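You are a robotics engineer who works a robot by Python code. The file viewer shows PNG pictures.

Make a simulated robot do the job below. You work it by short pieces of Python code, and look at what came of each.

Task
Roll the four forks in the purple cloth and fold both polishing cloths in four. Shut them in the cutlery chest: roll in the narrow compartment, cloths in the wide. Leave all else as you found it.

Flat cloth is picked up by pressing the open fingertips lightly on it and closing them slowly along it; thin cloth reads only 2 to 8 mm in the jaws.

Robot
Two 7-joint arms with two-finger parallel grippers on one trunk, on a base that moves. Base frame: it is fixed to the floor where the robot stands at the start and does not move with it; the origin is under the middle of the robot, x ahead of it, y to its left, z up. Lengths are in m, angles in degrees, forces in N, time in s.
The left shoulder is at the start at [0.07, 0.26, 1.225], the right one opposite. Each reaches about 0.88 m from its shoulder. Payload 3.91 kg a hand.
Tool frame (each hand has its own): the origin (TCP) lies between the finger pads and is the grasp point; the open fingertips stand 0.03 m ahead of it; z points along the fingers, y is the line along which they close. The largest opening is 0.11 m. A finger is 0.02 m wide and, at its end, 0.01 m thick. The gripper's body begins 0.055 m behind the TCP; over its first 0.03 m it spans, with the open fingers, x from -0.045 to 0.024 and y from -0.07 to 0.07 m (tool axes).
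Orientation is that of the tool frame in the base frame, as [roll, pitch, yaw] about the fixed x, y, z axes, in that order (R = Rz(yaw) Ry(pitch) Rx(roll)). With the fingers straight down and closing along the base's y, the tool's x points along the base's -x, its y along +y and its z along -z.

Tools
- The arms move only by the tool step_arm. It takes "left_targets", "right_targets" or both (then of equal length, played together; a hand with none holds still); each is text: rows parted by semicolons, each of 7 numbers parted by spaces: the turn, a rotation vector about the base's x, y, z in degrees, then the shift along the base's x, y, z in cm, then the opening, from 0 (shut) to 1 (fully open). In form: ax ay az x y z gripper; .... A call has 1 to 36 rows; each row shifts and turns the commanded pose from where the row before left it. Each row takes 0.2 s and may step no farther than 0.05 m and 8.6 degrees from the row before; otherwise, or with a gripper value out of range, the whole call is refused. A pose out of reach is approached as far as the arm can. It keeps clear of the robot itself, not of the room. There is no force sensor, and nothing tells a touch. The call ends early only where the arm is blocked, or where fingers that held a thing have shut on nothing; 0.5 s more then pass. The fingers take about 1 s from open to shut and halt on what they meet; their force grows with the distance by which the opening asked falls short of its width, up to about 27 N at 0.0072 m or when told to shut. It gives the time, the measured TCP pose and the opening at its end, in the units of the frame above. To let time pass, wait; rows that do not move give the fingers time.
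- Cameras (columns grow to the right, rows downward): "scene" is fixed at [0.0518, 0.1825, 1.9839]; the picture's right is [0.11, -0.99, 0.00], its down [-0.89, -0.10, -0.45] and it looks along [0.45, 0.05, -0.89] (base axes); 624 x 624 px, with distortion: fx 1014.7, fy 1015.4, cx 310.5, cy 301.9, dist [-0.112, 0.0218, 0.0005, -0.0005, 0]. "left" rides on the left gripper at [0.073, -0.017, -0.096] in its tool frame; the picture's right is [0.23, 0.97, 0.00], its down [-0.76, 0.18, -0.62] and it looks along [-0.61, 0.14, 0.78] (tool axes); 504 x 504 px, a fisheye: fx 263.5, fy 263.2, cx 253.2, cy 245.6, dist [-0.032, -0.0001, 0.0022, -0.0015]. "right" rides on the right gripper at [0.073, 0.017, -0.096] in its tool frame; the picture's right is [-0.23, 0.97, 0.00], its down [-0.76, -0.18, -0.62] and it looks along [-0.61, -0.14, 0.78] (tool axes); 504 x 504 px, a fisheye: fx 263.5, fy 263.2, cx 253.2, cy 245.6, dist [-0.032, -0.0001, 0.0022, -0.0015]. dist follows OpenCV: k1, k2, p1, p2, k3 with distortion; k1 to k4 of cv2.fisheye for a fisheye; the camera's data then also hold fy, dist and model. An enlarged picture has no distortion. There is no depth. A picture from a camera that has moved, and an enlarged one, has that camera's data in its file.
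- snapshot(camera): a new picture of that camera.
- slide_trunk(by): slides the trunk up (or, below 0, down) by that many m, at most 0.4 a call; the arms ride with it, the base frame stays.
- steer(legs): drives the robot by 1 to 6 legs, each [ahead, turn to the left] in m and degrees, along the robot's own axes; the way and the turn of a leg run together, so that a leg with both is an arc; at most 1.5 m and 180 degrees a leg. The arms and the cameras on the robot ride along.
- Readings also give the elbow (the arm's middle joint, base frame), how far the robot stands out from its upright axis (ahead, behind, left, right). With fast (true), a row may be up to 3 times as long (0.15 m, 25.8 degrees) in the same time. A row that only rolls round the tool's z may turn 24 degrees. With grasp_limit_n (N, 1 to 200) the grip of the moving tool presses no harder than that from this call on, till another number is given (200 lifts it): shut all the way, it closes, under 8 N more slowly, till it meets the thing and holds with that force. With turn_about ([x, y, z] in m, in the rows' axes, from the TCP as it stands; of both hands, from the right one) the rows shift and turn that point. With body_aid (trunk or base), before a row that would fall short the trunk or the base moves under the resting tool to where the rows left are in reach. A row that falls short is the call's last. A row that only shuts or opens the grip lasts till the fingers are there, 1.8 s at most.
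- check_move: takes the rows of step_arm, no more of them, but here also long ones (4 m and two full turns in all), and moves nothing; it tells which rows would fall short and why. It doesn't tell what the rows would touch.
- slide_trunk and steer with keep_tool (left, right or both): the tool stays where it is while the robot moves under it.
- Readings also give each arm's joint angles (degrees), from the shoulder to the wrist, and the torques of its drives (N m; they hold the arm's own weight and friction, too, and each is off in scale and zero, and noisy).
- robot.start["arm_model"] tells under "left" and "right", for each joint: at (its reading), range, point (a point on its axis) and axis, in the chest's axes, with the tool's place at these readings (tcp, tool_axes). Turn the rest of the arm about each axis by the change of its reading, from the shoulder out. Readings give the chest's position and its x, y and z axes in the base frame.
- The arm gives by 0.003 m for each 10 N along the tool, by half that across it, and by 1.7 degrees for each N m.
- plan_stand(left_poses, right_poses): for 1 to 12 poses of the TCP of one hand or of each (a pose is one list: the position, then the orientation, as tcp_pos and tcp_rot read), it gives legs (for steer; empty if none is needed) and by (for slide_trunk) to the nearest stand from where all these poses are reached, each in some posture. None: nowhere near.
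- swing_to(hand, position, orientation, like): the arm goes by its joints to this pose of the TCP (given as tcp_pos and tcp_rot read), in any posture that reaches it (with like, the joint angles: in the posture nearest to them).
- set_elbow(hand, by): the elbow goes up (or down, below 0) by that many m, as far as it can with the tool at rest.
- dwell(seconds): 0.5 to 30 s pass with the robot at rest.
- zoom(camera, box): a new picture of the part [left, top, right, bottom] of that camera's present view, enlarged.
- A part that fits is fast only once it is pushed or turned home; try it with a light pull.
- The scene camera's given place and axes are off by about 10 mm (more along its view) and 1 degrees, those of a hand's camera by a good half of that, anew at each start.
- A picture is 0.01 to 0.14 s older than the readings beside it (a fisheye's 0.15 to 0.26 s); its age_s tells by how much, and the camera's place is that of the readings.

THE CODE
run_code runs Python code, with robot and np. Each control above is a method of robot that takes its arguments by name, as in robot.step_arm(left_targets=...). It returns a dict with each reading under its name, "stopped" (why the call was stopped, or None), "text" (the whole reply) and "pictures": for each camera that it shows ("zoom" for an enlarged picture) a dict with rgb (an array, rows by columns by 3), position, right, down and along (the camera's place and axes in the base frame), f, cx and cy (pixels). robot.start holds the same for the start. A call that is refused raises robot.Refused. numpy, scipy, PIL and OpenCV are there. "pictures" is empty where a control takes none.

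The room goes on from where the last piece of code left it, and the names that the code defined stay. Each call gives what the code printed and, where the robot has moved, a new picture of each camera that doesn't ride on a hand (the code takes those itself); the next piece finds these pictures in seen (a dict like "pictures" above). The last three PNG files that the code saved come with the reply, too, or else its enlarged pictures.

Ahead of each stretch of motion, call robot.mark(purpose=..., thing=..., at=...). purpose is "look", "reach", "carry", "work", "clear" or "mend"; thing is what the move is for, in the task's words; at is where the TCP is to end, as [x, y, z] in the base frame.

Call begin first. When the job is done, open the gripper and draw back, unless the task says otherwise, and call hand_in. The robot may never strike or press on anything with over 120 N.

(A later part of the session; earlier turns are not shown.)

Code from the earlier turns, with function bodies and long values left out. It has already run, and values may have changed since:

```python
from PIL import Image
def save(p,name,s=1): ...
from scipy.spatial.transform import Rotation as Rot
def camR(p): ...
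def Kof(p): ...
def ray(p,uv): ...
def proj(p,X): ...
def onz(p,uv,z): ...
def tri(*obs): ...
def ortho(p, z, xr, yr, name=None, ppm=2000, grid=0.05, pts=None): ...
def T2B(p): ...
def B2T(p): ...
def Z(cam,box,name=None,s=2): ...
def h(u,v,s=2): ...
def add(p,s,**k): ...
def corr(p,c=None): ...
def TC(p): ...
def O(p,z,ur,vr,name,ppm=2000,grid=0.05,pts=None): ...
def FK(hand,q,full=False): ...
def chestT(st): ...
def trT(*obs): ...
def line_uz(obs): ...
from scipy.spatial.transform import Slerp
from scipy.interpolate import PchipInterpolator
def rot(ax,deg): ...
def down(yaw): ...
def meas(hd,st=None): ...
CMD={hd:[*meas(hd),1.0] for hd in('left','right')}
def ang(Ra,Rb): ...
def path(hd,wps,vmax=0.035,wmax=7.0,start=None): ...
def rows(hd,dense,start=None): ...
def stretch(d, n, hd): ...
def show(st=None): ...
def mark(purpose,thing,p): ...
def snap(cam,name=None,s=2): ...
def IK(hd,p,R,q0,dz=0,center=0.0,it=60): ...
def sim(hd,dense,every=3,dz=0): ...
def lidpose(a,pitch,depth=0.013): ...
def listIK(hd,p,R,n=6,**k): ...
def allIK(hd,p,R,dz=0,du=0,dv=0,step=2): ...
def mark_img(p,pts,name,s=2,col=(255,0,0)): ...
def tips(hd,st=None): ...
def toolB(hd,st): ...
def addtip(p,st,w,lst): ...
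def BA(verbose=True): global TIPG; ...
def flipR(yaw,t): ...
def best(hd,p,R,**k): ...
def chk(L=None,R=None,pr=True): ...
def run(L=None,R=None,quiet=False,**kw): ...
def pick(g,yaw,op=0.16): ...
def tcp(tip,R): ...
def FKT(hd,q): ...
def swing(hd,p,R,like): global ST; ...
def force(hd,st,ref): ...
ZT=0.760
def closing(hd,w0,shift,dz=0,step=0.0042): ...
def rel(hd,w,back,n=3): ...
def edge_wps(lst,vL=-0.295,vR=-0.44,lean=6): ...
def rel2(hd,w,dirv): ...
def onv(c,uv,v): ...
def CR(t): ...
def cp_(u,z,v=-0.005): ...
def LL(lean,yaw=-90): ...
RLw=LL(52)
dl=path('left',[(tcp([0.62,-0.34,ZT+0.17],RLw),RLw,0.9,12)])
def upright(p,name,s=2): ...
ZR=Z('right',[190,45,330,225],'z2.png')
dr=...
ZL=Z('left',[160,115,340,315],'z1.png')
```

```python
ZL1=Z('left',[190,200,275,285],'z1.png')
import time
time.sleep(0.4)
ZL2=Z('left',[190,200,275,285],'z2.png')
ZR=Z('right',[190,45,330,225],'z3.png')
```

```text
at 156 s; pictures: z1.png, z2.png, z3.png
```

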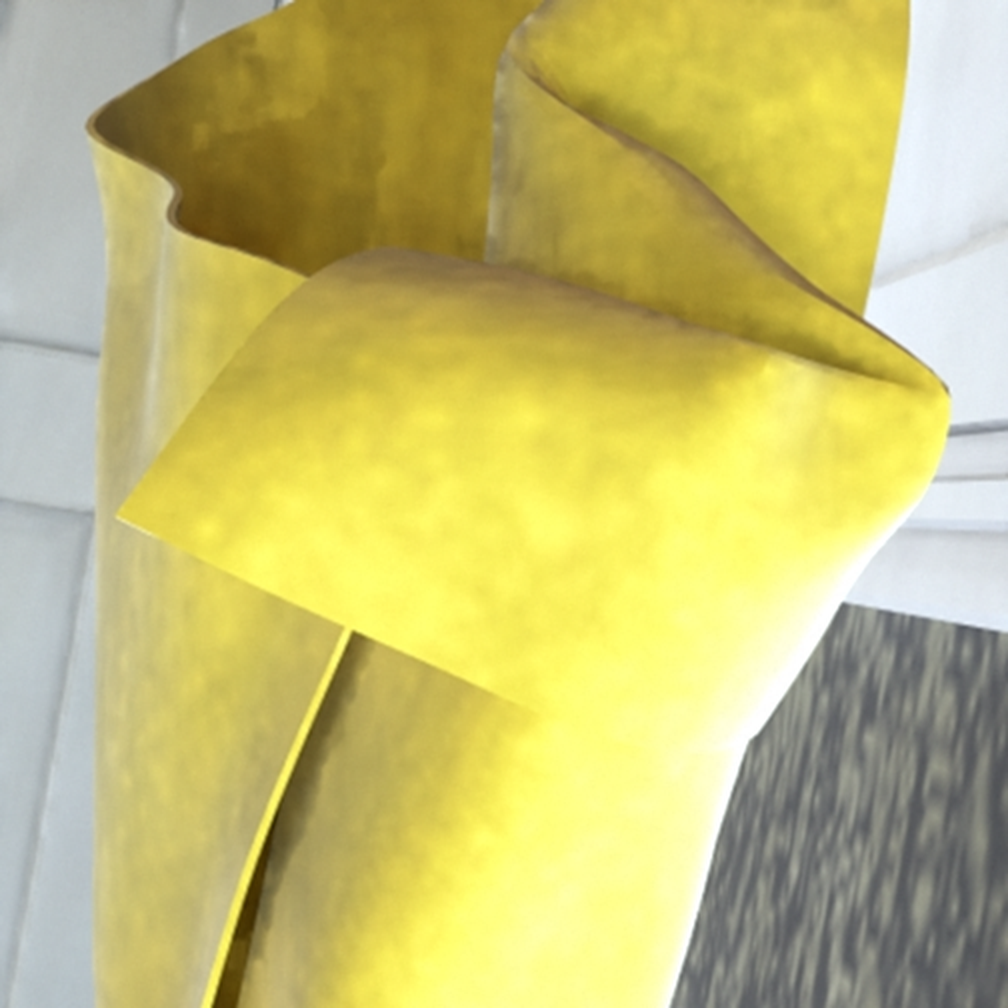

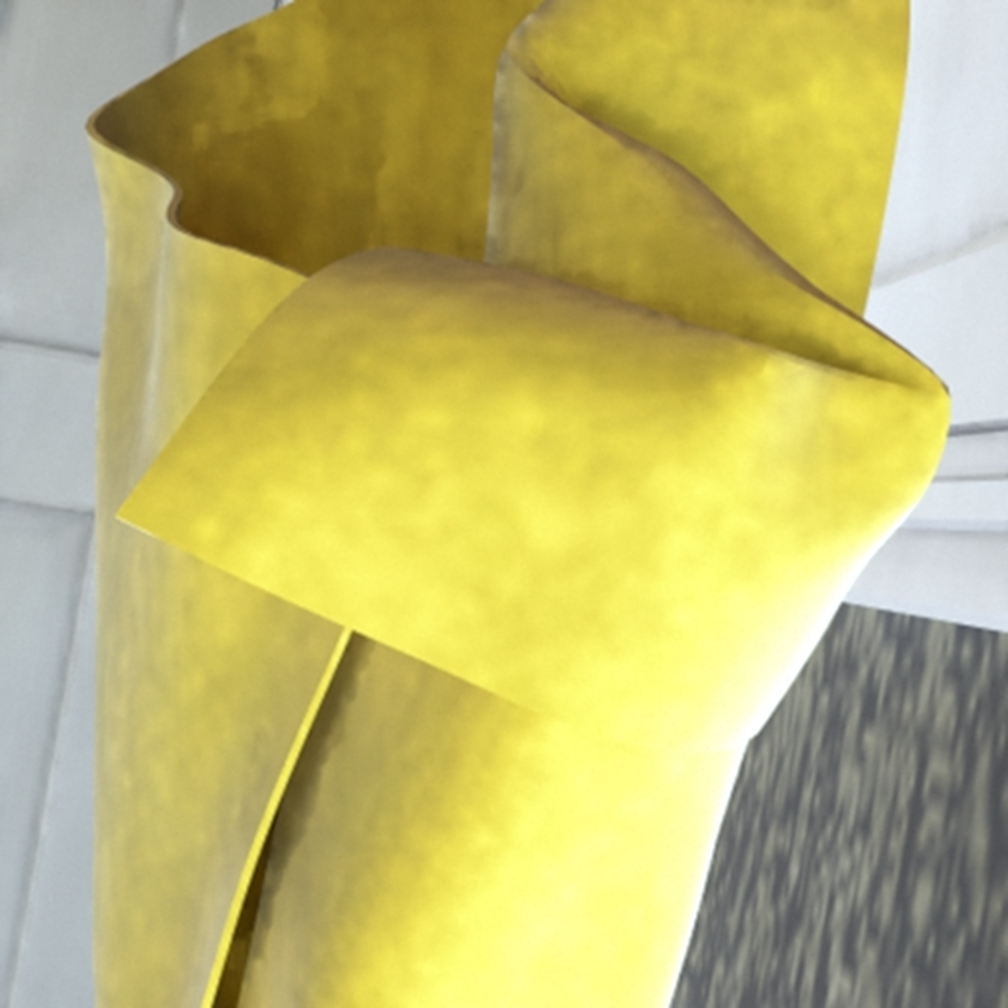

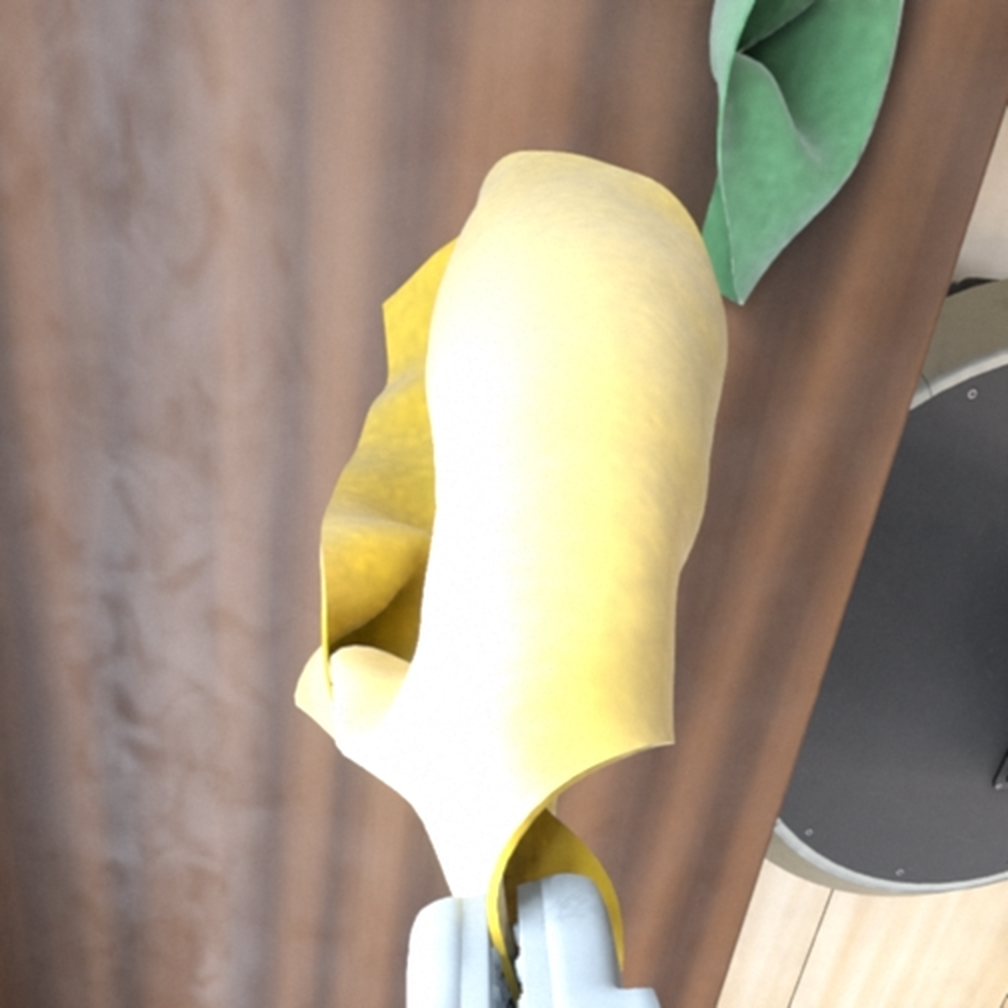

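```python
RLa=rot('z',25)@LL(50)
dl=path('left',[(tcp([0.54,-0.43,0.965],RLa),RLa,0.6,7)])
mark('reach','yellow polishing cloth',dl[-1][0])
run(dl)
La=snap('left','L0.png')
def ZP(cam,P3,half,name=None):
    p=snap(cam);uv=proj(TC(p),P3)[0];x=np.clip(uv[0]-half,0,504-2*half);y=np.clip(uv[1]-half,0,504-2*half)
    return Z(cam,[x,y,x+2*half,y+2*half],name)
ZL3=ZP('left',[0.61,-0.56,0.95],70,'z1.png')
```

```text
left [ 0.5296 -0.4098  0.9838] err mm [-0.7 -0.6 -0.5] ang 0.4 w 0.0663 q [82.2, 32.5, -97.5, 138.1, -39.4, -40.4, 108.9]
right [ 0.62   -0.5852  1.1646] err mm [-0.  -0.2 -0.4] ang 0.3 w 0.0022 q [131.2, 17.9, -114.2, 102.4, -71.7, 36.0, 60.2]
t 157.6 chest z 1.2252 stopped None
at 159 s; pictures: scene, L0.png, z1.png
```

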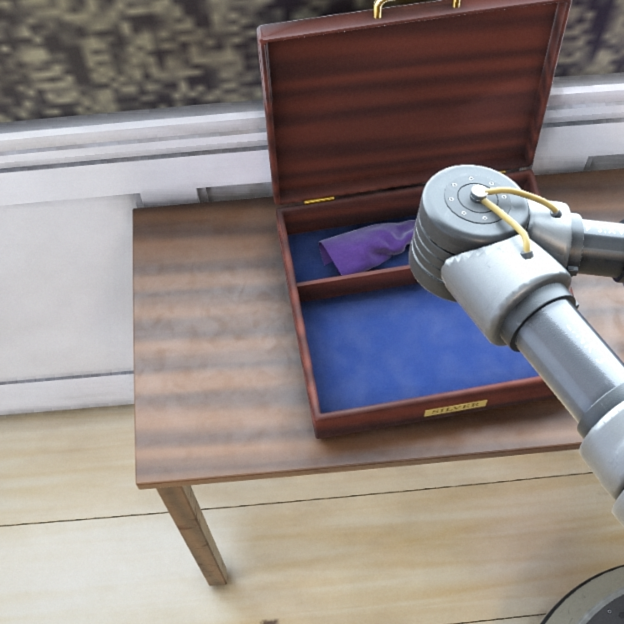

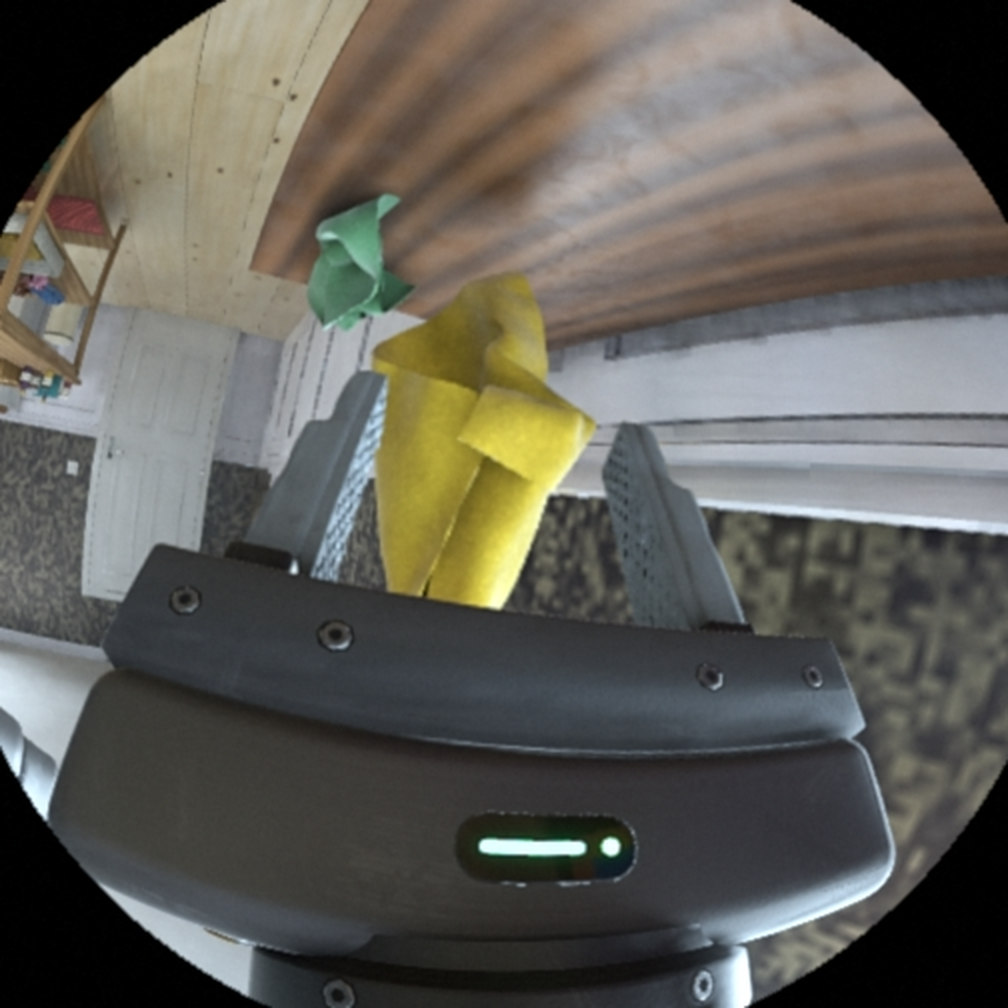

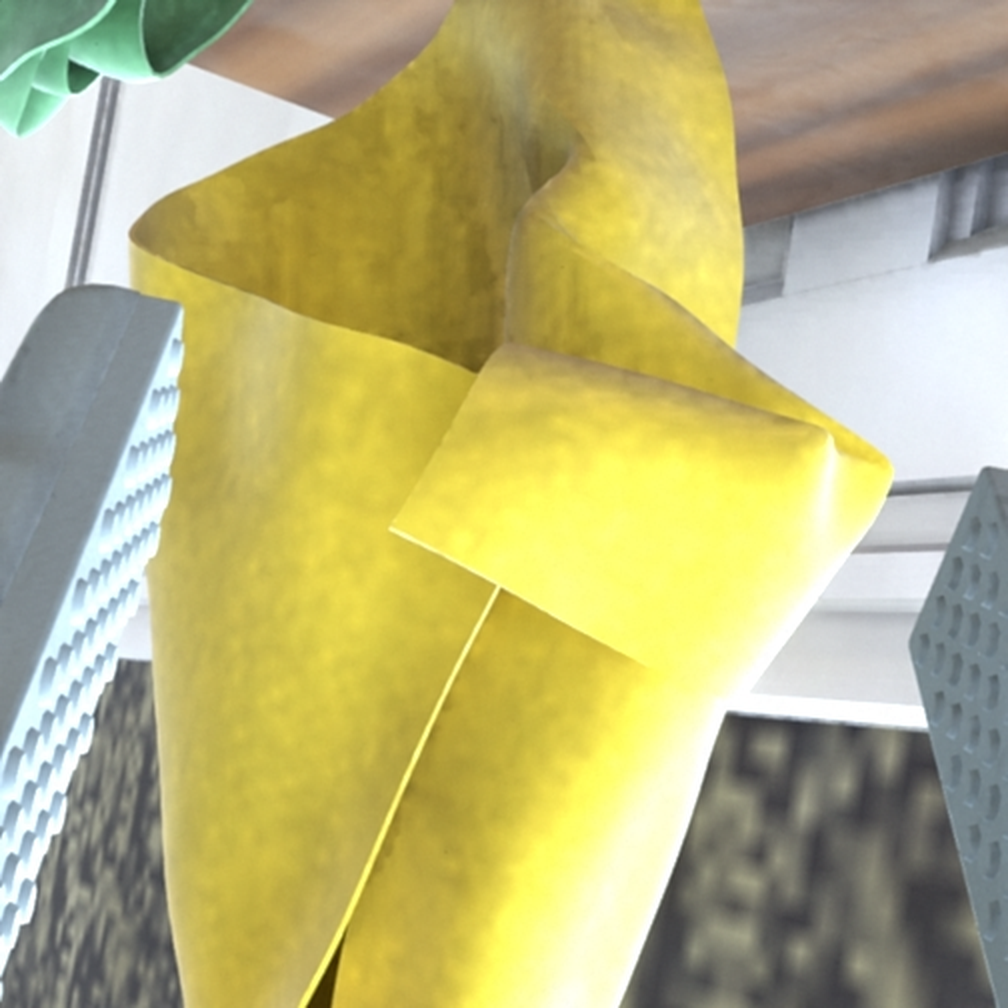

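```python
pts={'tip':((117,517),(390,528)),'fold':((380,247),(503,344)),'kink':((770,368),(828,440)),'far':((948,392),(892,470)),'nearfold':((87,125),(130,240)),'crease':((515,60),(530,205))}
Q={}
for k,(a,b) in pts.items():
    Q[k],r_=trT((ZL2,h(*a)),(ZL3,h(*b)));print(k,Q[k],r_)
def curve(p1,l1,p2,l2):
    c1,c2=TC(p1),TC(p2);out=[]
    l2=np.array([h(*x) for x in l2]);t=np.linspace(0,len(l2)-1,400);dn=np.c_[np.interp(t,range(len(l2)),l2[:,0]),np.interp(t,range(len(l2)),l2[:,1])]
    r2=ray(c2,dn)
    for a in l1:
        n=np.cross(ray(c1,h(*a)),c2['position']-c1['position']);n/=np.linalg.norm(n);i=np.argmin(abs(r2@n))
        out.append(np.r_[tri((c1,h(*a)),(c2,dn[i]))[0],abs(r2@n)[i]])
    return np.array(out).round(4)
print('top edge',curve(ZL2,[(200,556),(300,604),(400,650),(500,695)],ZL3,[(390,528),(498,587),(640,662),(720,712)]))
print('low edge',curve(ZL2,[(180,437),(240,352),(310,277)],ZL3,[(390,528),(440,440),(480,370),(503,344)]))
print('tube edge',curve(ZL2,[(345,640),(290,770),(240,900)],ZL3,[(498,587),(420,755),(345,925),(300,1005)]))
```

```text
tip [ 0.5813 -0.5505  0.9557] [0.0002 0.0002]
fold [ 0.6062 -0.5694  0.9173] [0.0001 0.0001]
kink [ 0.6518 -0.5333  0.9262] [0. 0.]
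far [ 0.6746 -0.5418  0.9251] [0.0004 0.0004]
nearfold [ 0.5615 -0.6449  0.9   ] [0.0009 0.0009]
crease [ 0.6189 -0.5901  0.8863] [0.0019 0.0019]
top edge [[ 0.5914 -0.5507  0.9584  0.0001]
 [ 0.6038 -0.5488  0.962   0.0001]
 [ 0.6161 -0.5471  0.9654  0.0001]
 [ 0.6284 -0.546   0.9687  0.    ]]
low edge [[ 0.5867 -0.5531  0.945   0.    ]
 [ 0.5919 -0.5548  0.9338  0.0001]
 [ 0.5985 -0.5592  0.9233  0.    ]]
tube edge [[ 0.61   -0.5683  0.9662  0.0002]
 [ 0.606  -0.5711  0.9834  0.0003]
 [ 0.6026 -0.5745  1.0007  0.0001]]
at 159 s; pictures: none, as the robot has not moved
```

```python
pr0,Rr0=meas('right')
Rr1=down(50);pr1=tcp([0.65,-0.585,ZT+0.375],Rr1)
Mv=Rr1@Rr0.T
def mv(p): return pr1+Mv@(np.array(p)-pr0)
unit=lambda x:np.array(x,float)/np.linalg.norm(x)
ea=unit(np.array([0.6161,-0.5471,0.9654])-Q['tip']);eb=unit(np.array([0.5919,-0.5548,0.9338])-Q['tip'])
tipD=mv(Q['tip']);nD=Mv@unit(np.cross(ea,eb));aD=Mv@unit(0.6*ea+eb)
print(tipD,nD,aD)
def frame(z,y,xup):
    z=unit(z);y=unit(y-z*(y@z));x=np.cross(y,z)
    if x[2]*xup<0: x,y=-x,-y
    return np.stack([x,y,z],1)
RD_=frame(aD,nD,1)
preD=tcp(tipD-aD*0.06,RD_)
p0,R0_,g0=CMD['left']
Rh=RD_@rot('z',-180)
print(ang(R0_,Rh))
n=22;dl=[]
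sl=Slerp([0,1],Rot.from_matrix([R0_,Rh]))
for i in range(1,n+1):
    s=i/n;ss=s*s*(3-2*s)
    dl.append((p0+(preD-p0)*ss,sl(s).as_matrix()@rot('z',180*s),0.6+(0.3-0.6)*s))
print(max(ang(a[1],b[1]) for a,b in zip(dl[:-1],dl[1:])))
dr=path('right',[(pr1,Rr1,0,12)])
sim('left',dl,every=5)
chk(dl,dr)
```

```text
[ 0.66121228 -0.53446187  0.95605798] [ 0.83065154  0.51599063 -0.20921684] [ 0.31832557 -0.74838228 -0.58188727]
14.479821971156953
7.562133706138144
0 [ 0.531 -0.41   0.984] [ 79.  33. -94. 138. -42. -40. 100.] 0.000 elb [0.53 0.01 1.16]
5 [ 0.549 -0.42   0.989] [ 74.  33. -85. 134. -46. -36.  60.] 0.000 elb [0.53 0.   1.14]
10 [ 0.581 -0.438  0.996] [ 73.  31. -81. 127. -47. -32.  18.] 0.000 elb [ 0.53 -0.01  1.13]
15 [ 0.614 -0.457  1.004] [ 73.  28. -80. 120. -45. -28. -23.] 0.000 elb [ 0.54 -0.02  1.13]
20 [ 0.632 -0.467  1.008] [ 74.  27. -79. 116. -43. -26. -64.] 0.000 elb [ 0.54 -0.03  1.13]
21 [ 0.633 -0.467  1.008] [ 74.  27. -80. 116. -43. -26. -71.] 0.000 elb [ 0.54 -0.03  1.13]
every row is in reach
at 159 s; pictures: scene
```

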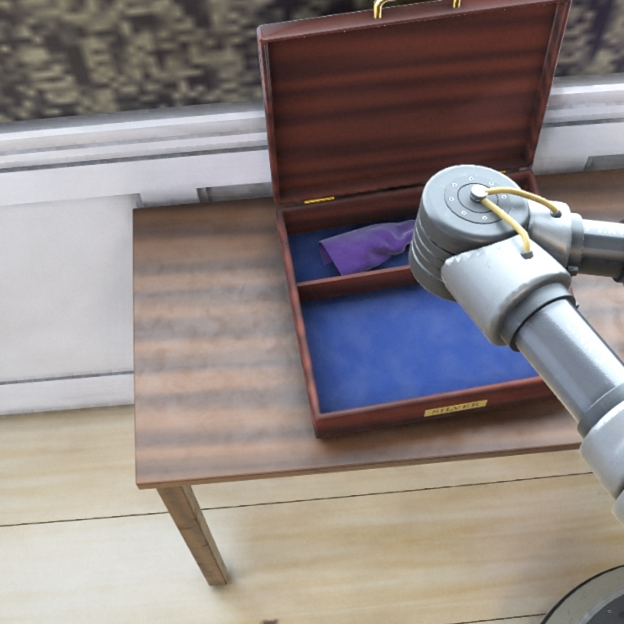

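```python
mark('reach','yellow polishing cloth',dl[-1][0])
run(dl,dr)
ST=robot.dwell(seconds=0.8)
La=snap('left')
mark_img(La,np.array([tipD,tipD+Mv@ea*0.035,tipD+Mv@eb*0.025]),'L0.png')
ZL4=ZP('left',tipD,70)
mark_img(ZL4,np.array([tipD,tipD+Mv@ea*0.035,tipD+Mv@eb*0.025]),'z1.png')
```

```text
left [ 0.632  -0.468   1.0081] err mm [-0.6 -0.9 -0.3] ang 0.4 w 0.0333 q [85.6, 27.1, -97.8, 116.6, -28.1, -23.7, -67.7]
right [ 0.6501 -0.5853  1.1647] err mm [ 0.1 -0.3 -0.3] ang 0.3 w 0.0022 q [130.3, 15.2, -117.3, 94.4, -71.8, 37.6, 114.3]
t 163.4 chest z 1.225 stopped None
at 164 s; pictures: scene, L0.png, z1.png
```

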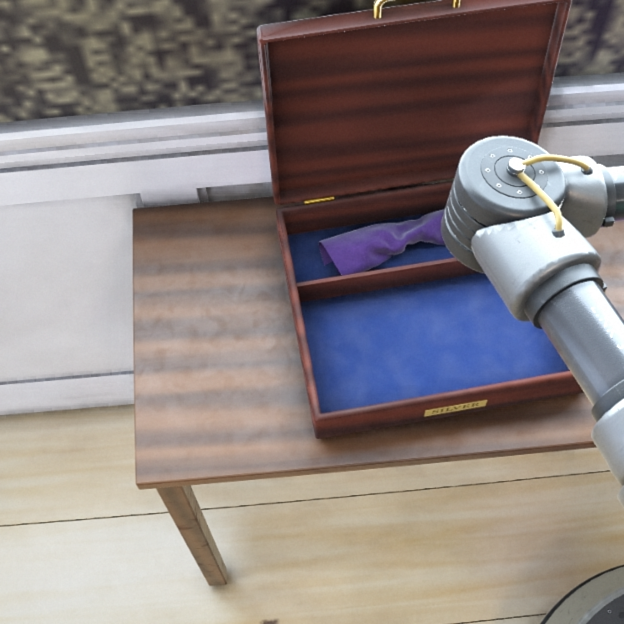

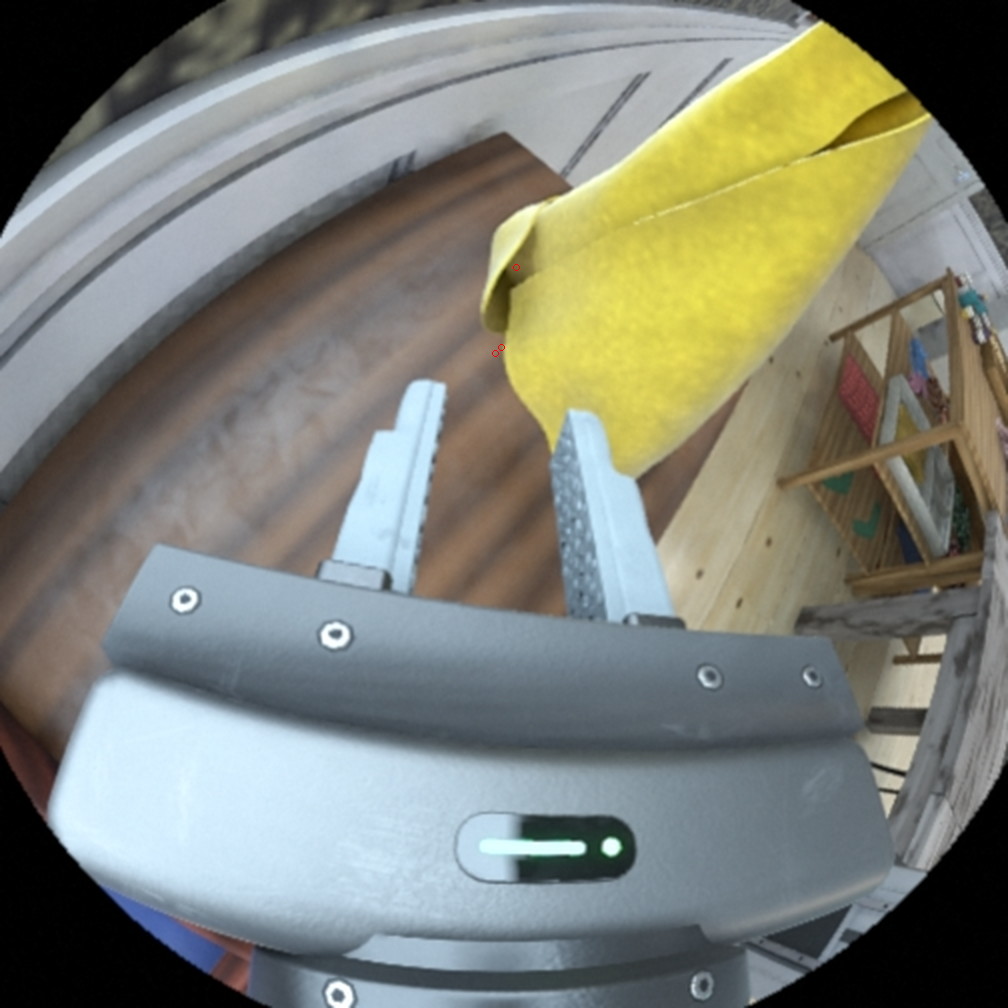

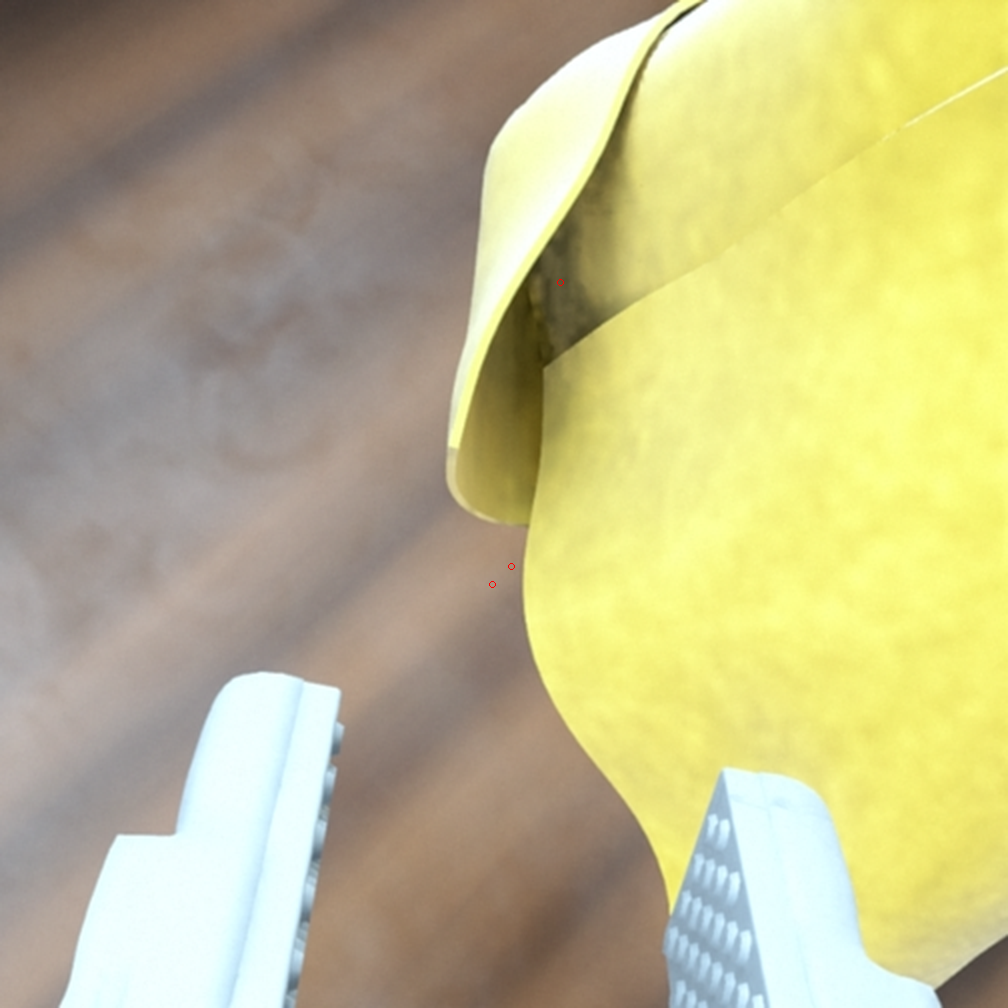

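```python
c=TC(ZL4)
t2=onz(c,h(452,448),0.9557);print(t2,t2-tipD)
e2=onz(c,[h(497,320),h(545,245),h(600,160)],0.963);print(e2.round(4))
print('A corner?',onz(c,h(545,366),0.93),ray(c,h(545,366)))
pL,RL=meas('left');print('in tool',RL.T@(t2-pL),(RL.T@(e2-pL).T).T.round(4))
ZR=Z('right',[190,45,330,225],'z3.png')
```

```text
[ 0.67636522 -0.54064272  0.9557    ] [ 0.01515294 -0.00618085 -0.00035798]
[[ 0.6828 -0.5531  0.963 ]
 [ 0.6858 -0.5667  0.963 ]
 [ 0.6894 -0.5831  0.963 ]]
A corner? [ 0.68031563 -0.58219864  0.93      ] [ 0.12050269 -0.65106831 -0.74939253]
in tool [ 0.00863672 -0.01070957  0.0989475 ] [[ 0.0224 -0.0081  0.1061]
 [ 0.0294 -0.0036  0.1174]
 [ 0.0378  0.0018  0.1309]]
at 164 s; pictures: z3.png
```

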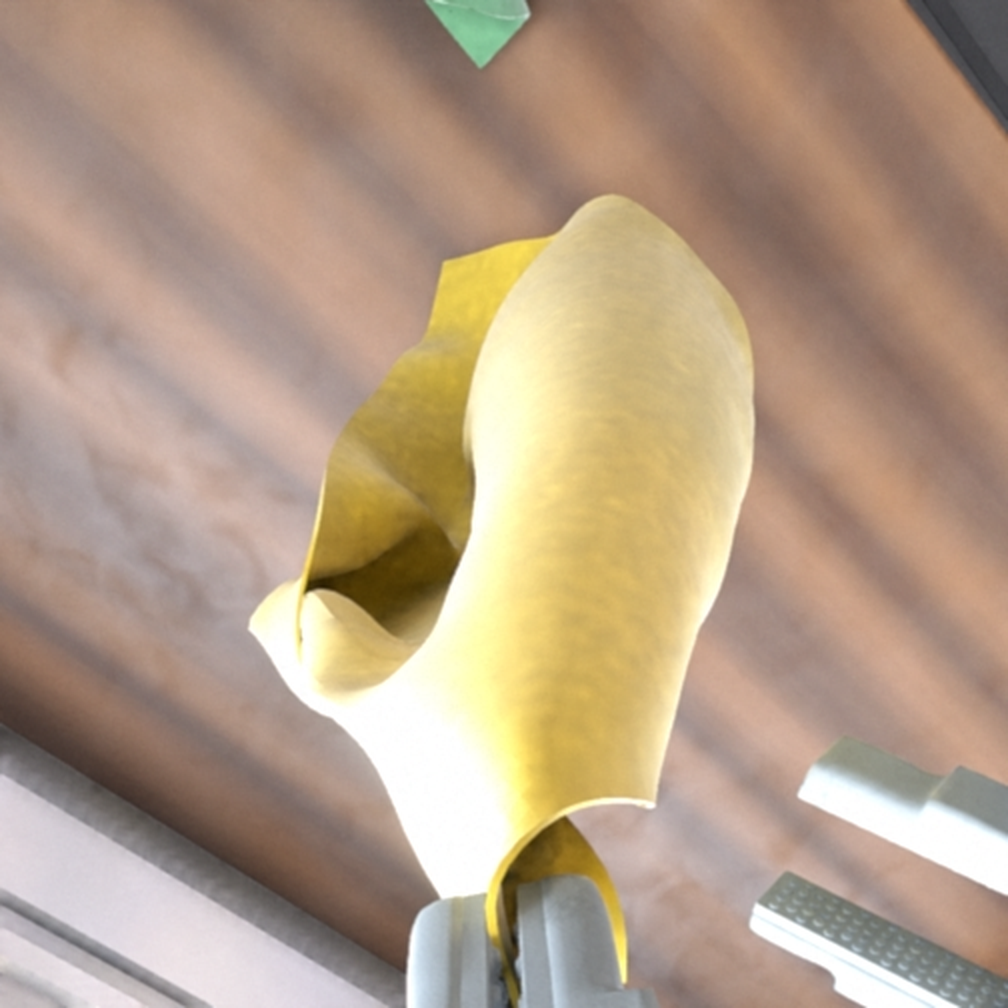

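```python
time.sleep(0.7)
ZL5=ZP('left',tipD,70,'z1.png')
time.sleep(0.35)
ZL6=ZP('left',tipD,70,'z2.png')
```

```text
at 164 s; pictures: z1.png, z2.png
```

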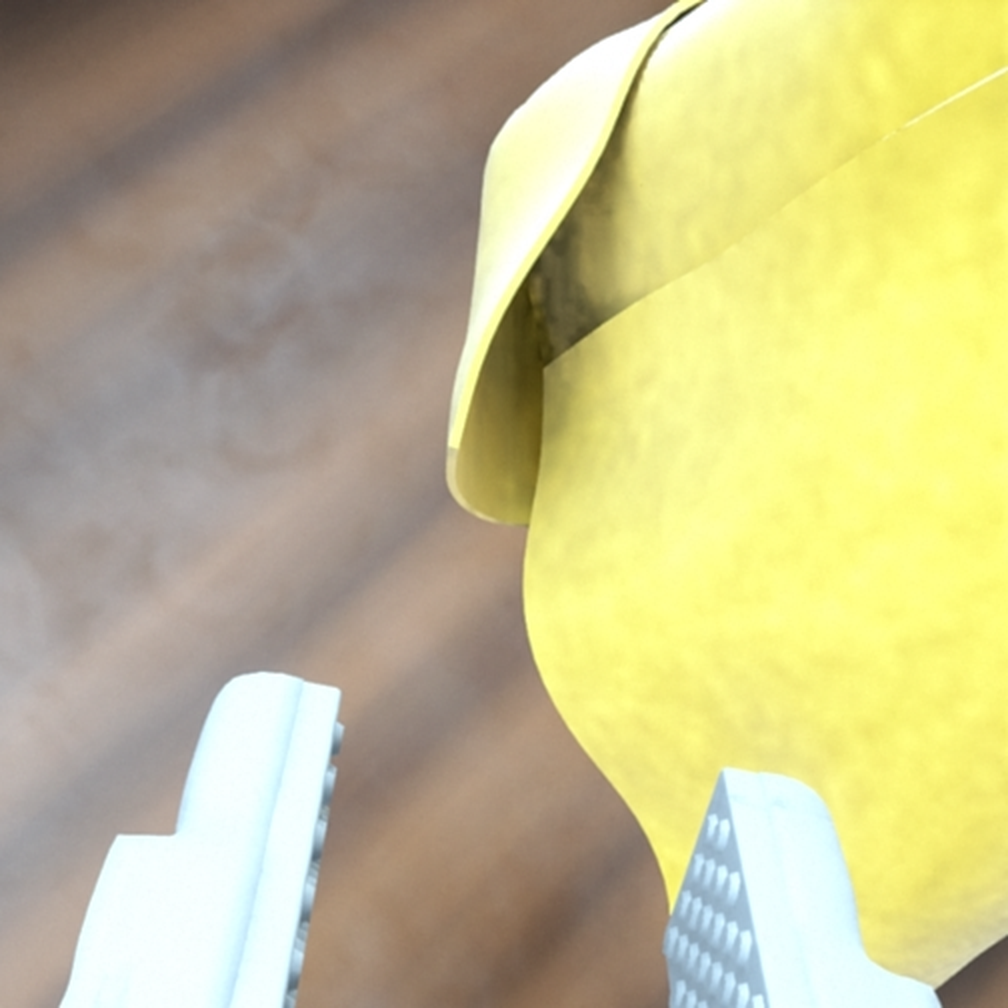

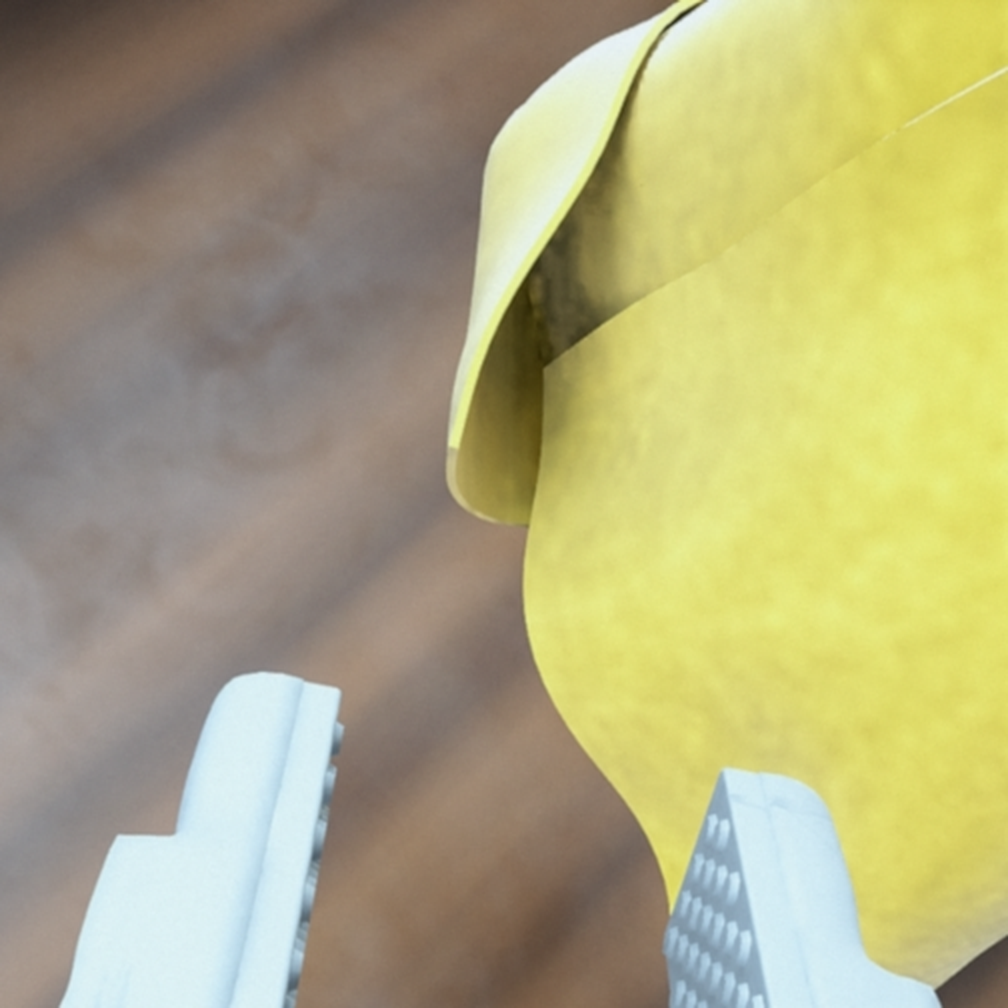

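```python
pL,RL,_=CMD['left']
pm,Rm=meas('left')
tgt=pL+Rm@np.array([0.0086-0.001,-0.0155,0.099-0.04])
dl=path('left',[(tgt,RL,0.23,5)])
mark('reach','yellow polishing cloth',tgt)
run(dl)
ZL5=Z('left',[190,120,320,250],'z1.png')
```

```text
left [ 0.6674 -0.5076  0.9763] err mm [-0.3 -1.  -0.8] ang 0.4 w 0.0243 q [81.9, 20.3, -98.1, 104.1, -25.3, -20.2, -72.9]
right [ 0.65   -0.5854  1.1647] err mm [ 0.  -0.4 -0.3] ang 0.3 w 0.0022 q [130.3, 15.2, -117.3, 94.4, -71.8, 37.6, 114.3]
t 165.9 chest z 1.225 stopped None
at 166 s; pictures: scene, z1.png
```

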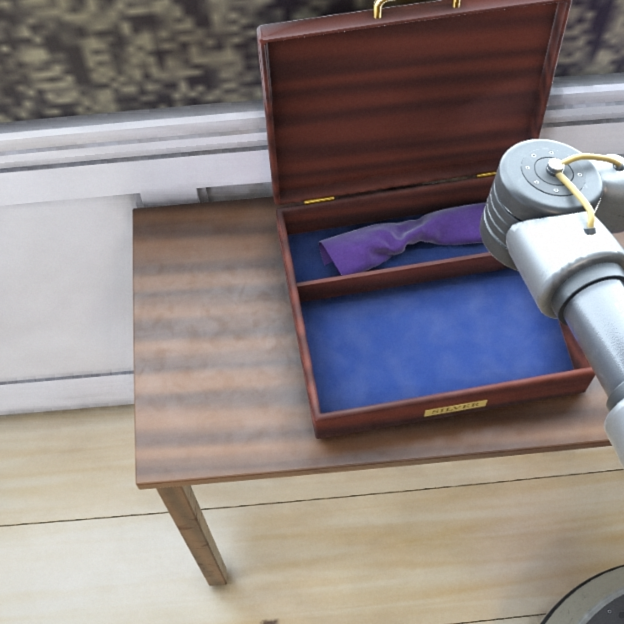

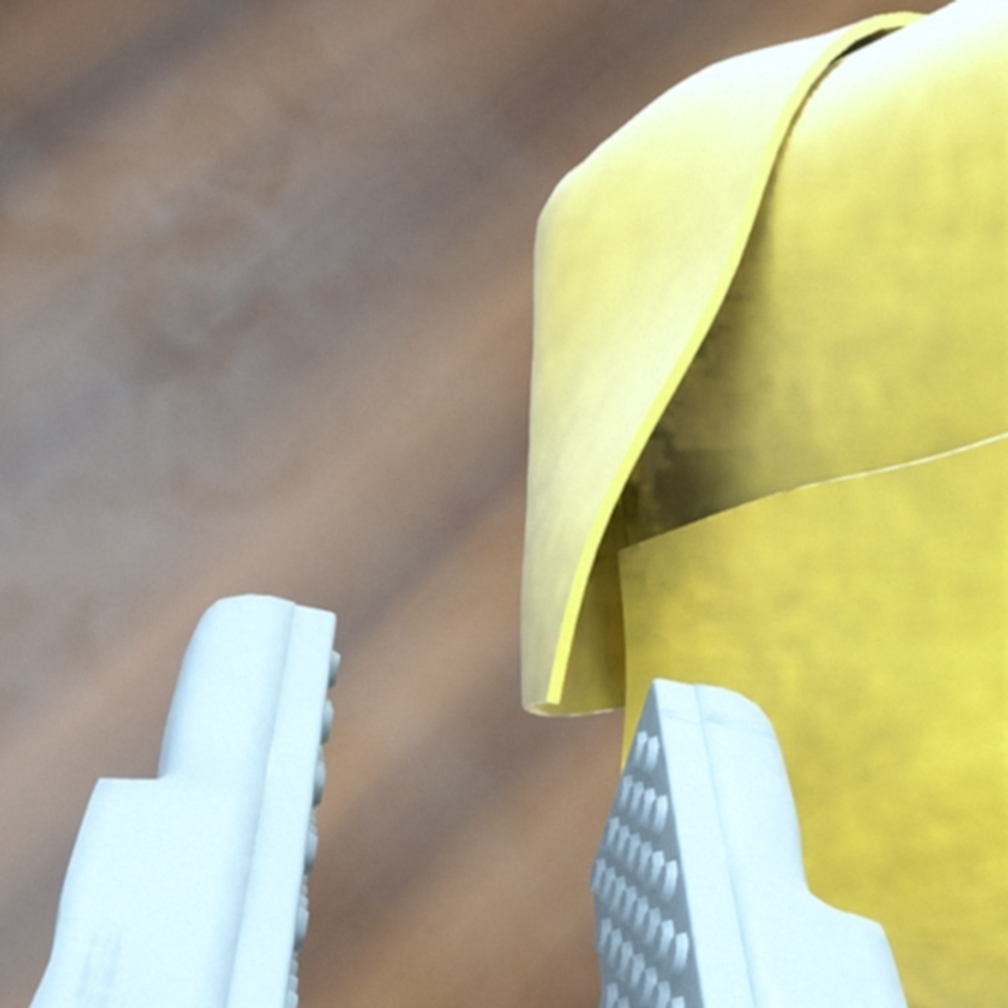

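```python
t3,r_=trT((ZL6,h(452,448)),(ZL5,h(552,702)));pm,Rm=meas('left');tt=Rm.T@(t3-pm);print(t3,r_,tt)
tA,r_=trT((ZL6,h(545,366)),(ZL5,h(618,550)));print('A',tA,r_,Rm.T@(tA-pm))
assert abs(tt[1]-0.005)<0.006 and abs(tt[2]-0.04)<0.015
pL,RL,_=CMD['left']
tgt=pL+Rm@np.array([tt[0],tt[1]-0.003,tt[2]-0.007])
mark('reach','yellow polishing cloth',tgt)
run(path('left',[(tgt,RL,0.23,4)]),quiet=True)
run([(tgt+Rm[:,1]*0.003,RL,0.1),(tgt+Rm[:,1]*0.005,RL,0),(tgt+Rm[:,1]*0.005,RL,0)])
La=snap('left','L0.png');Ra=snap('right','R0.png')
```

```text
[ 0.6754 -0.5361  0.9617] [0. 0.] [0.00394844 0.00480705 0.03237578]
A [ 0.6784 -0.5656  0.9462] [0.0021 0.0021] [0.00532791 0.01412406 0.06448171]
left [ 0.6715 -0.5312  0.9665] err mm [-0.3 -0.3 -0.5] ang 0.4 w 0.002 q [80.7, 16.6, -98.1, 100.1, -24.8, -20.3, -73.7]
right [ 0.65   -0.5854  1.1647] err mm [ 0.  -0.4 -0.3] ang 0.3 w 0.0022 q [130.3, 15.2, -117.3, 94.4, -71.8, 37.6, 114.3]
t 168.3 chest z 1.225 stopped None
at 169 s; pictures: scene, L0.png, R0.png
```

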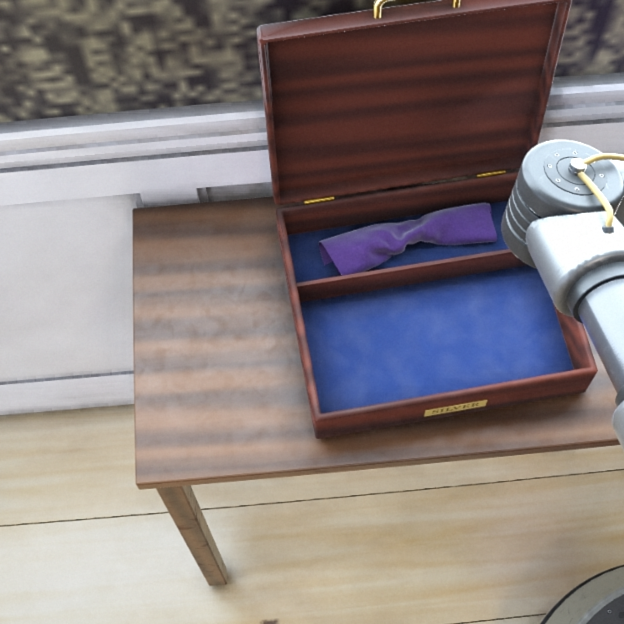

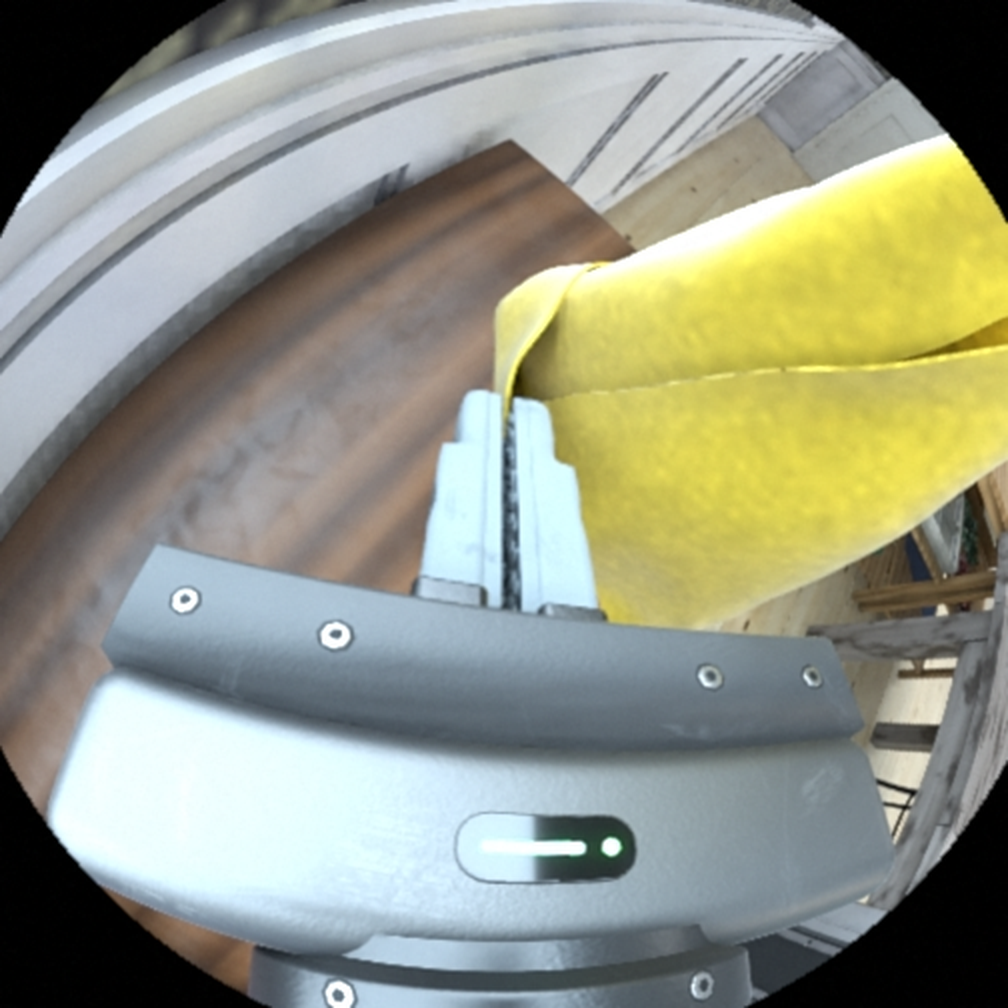

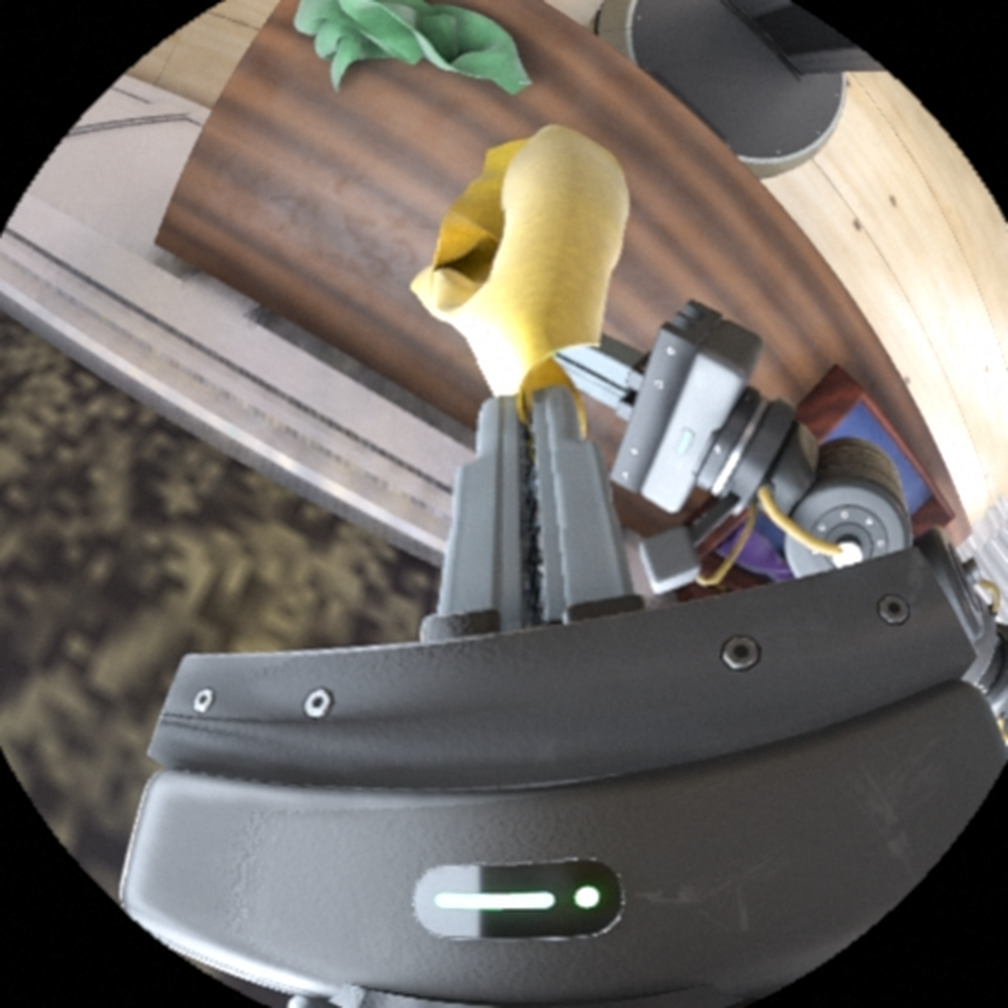

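```python
def rollpath(hd,pos_wps,Rf,roll,g,n):
    p0,R0,_=CMD[hd]
    tips_=np.array([p0+R0[:,2]*0.03]+list(pos_wps));ts=np.linspace(0,n,len(tips_))
    Pf=PchipInterpolator(np.r_[-1,ts,n+1],np.r_[tips_[:1],tips_,tips_[-1:]])
    sl=Slerp([0,1],Rot.from_matrix([R0,Rf@rot('z',-roll)]));out=[]
    for i in range(1,n+1):
        R=sl(i/n).as_matrix()@rot('z',roll*i/n);out.append((tcp(Pf(i),R),R,g))
    return out
RLf=LL(35)
dl=rollpath('left',[[0.675,-0.47,0.97],[0.66,-0.40,1.01],[0.64,-0.345,1.07]],RLf,-180,0,25)
print(max(ang(a[1],b[1]) for a,b in zip(dl[:-1],dl[1:])))
RRf=rot('u',10)@down(90)
dr=path('right',[(tcp([0.64,-0.57,1.07],RRf),RRf,0,25)])
print([round(np.linalg.norm(a[0]+a[1][:,2]*.03-b[0]-b[1][:,2]*.03),3) for a,b in zip(dl,dr)][::3])
mark('work','yellow polishing cloth',dl[-1][0])
run(dl,dr)
La=snap('left','L0.png');Ra=snap('right','R0.png')
```

```text
6.040995122163843
[np.float64(0.19), np.float64(0.187), np.float64(0.187), np.float64(0.186), np.float64(0.186), np.float64(0.19), np.float64(0.199), np.float64(0.215), np.float64(0.225)]
left [ 0.6402 -0.3285  1.0945] err mm [ 0.2 -0.7 -0.1] ang 0.4 w 0.002 q [93.9, 36.7, -76.8, 108.2, -69.1, 16.1, 79.8]
right [ 0.6402 -0.5756  1.0992] err mm [ 0.2 -0.4 -0.3] ang 0.4 w 0.0022 q [124.1, 22.0, -118.3, 103.9, -57.8, 28.9, 82.6]
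t 174.1 chest z 1.2258 stopped None
at 175 s; pictures: scene, L0.png, R0.png
```

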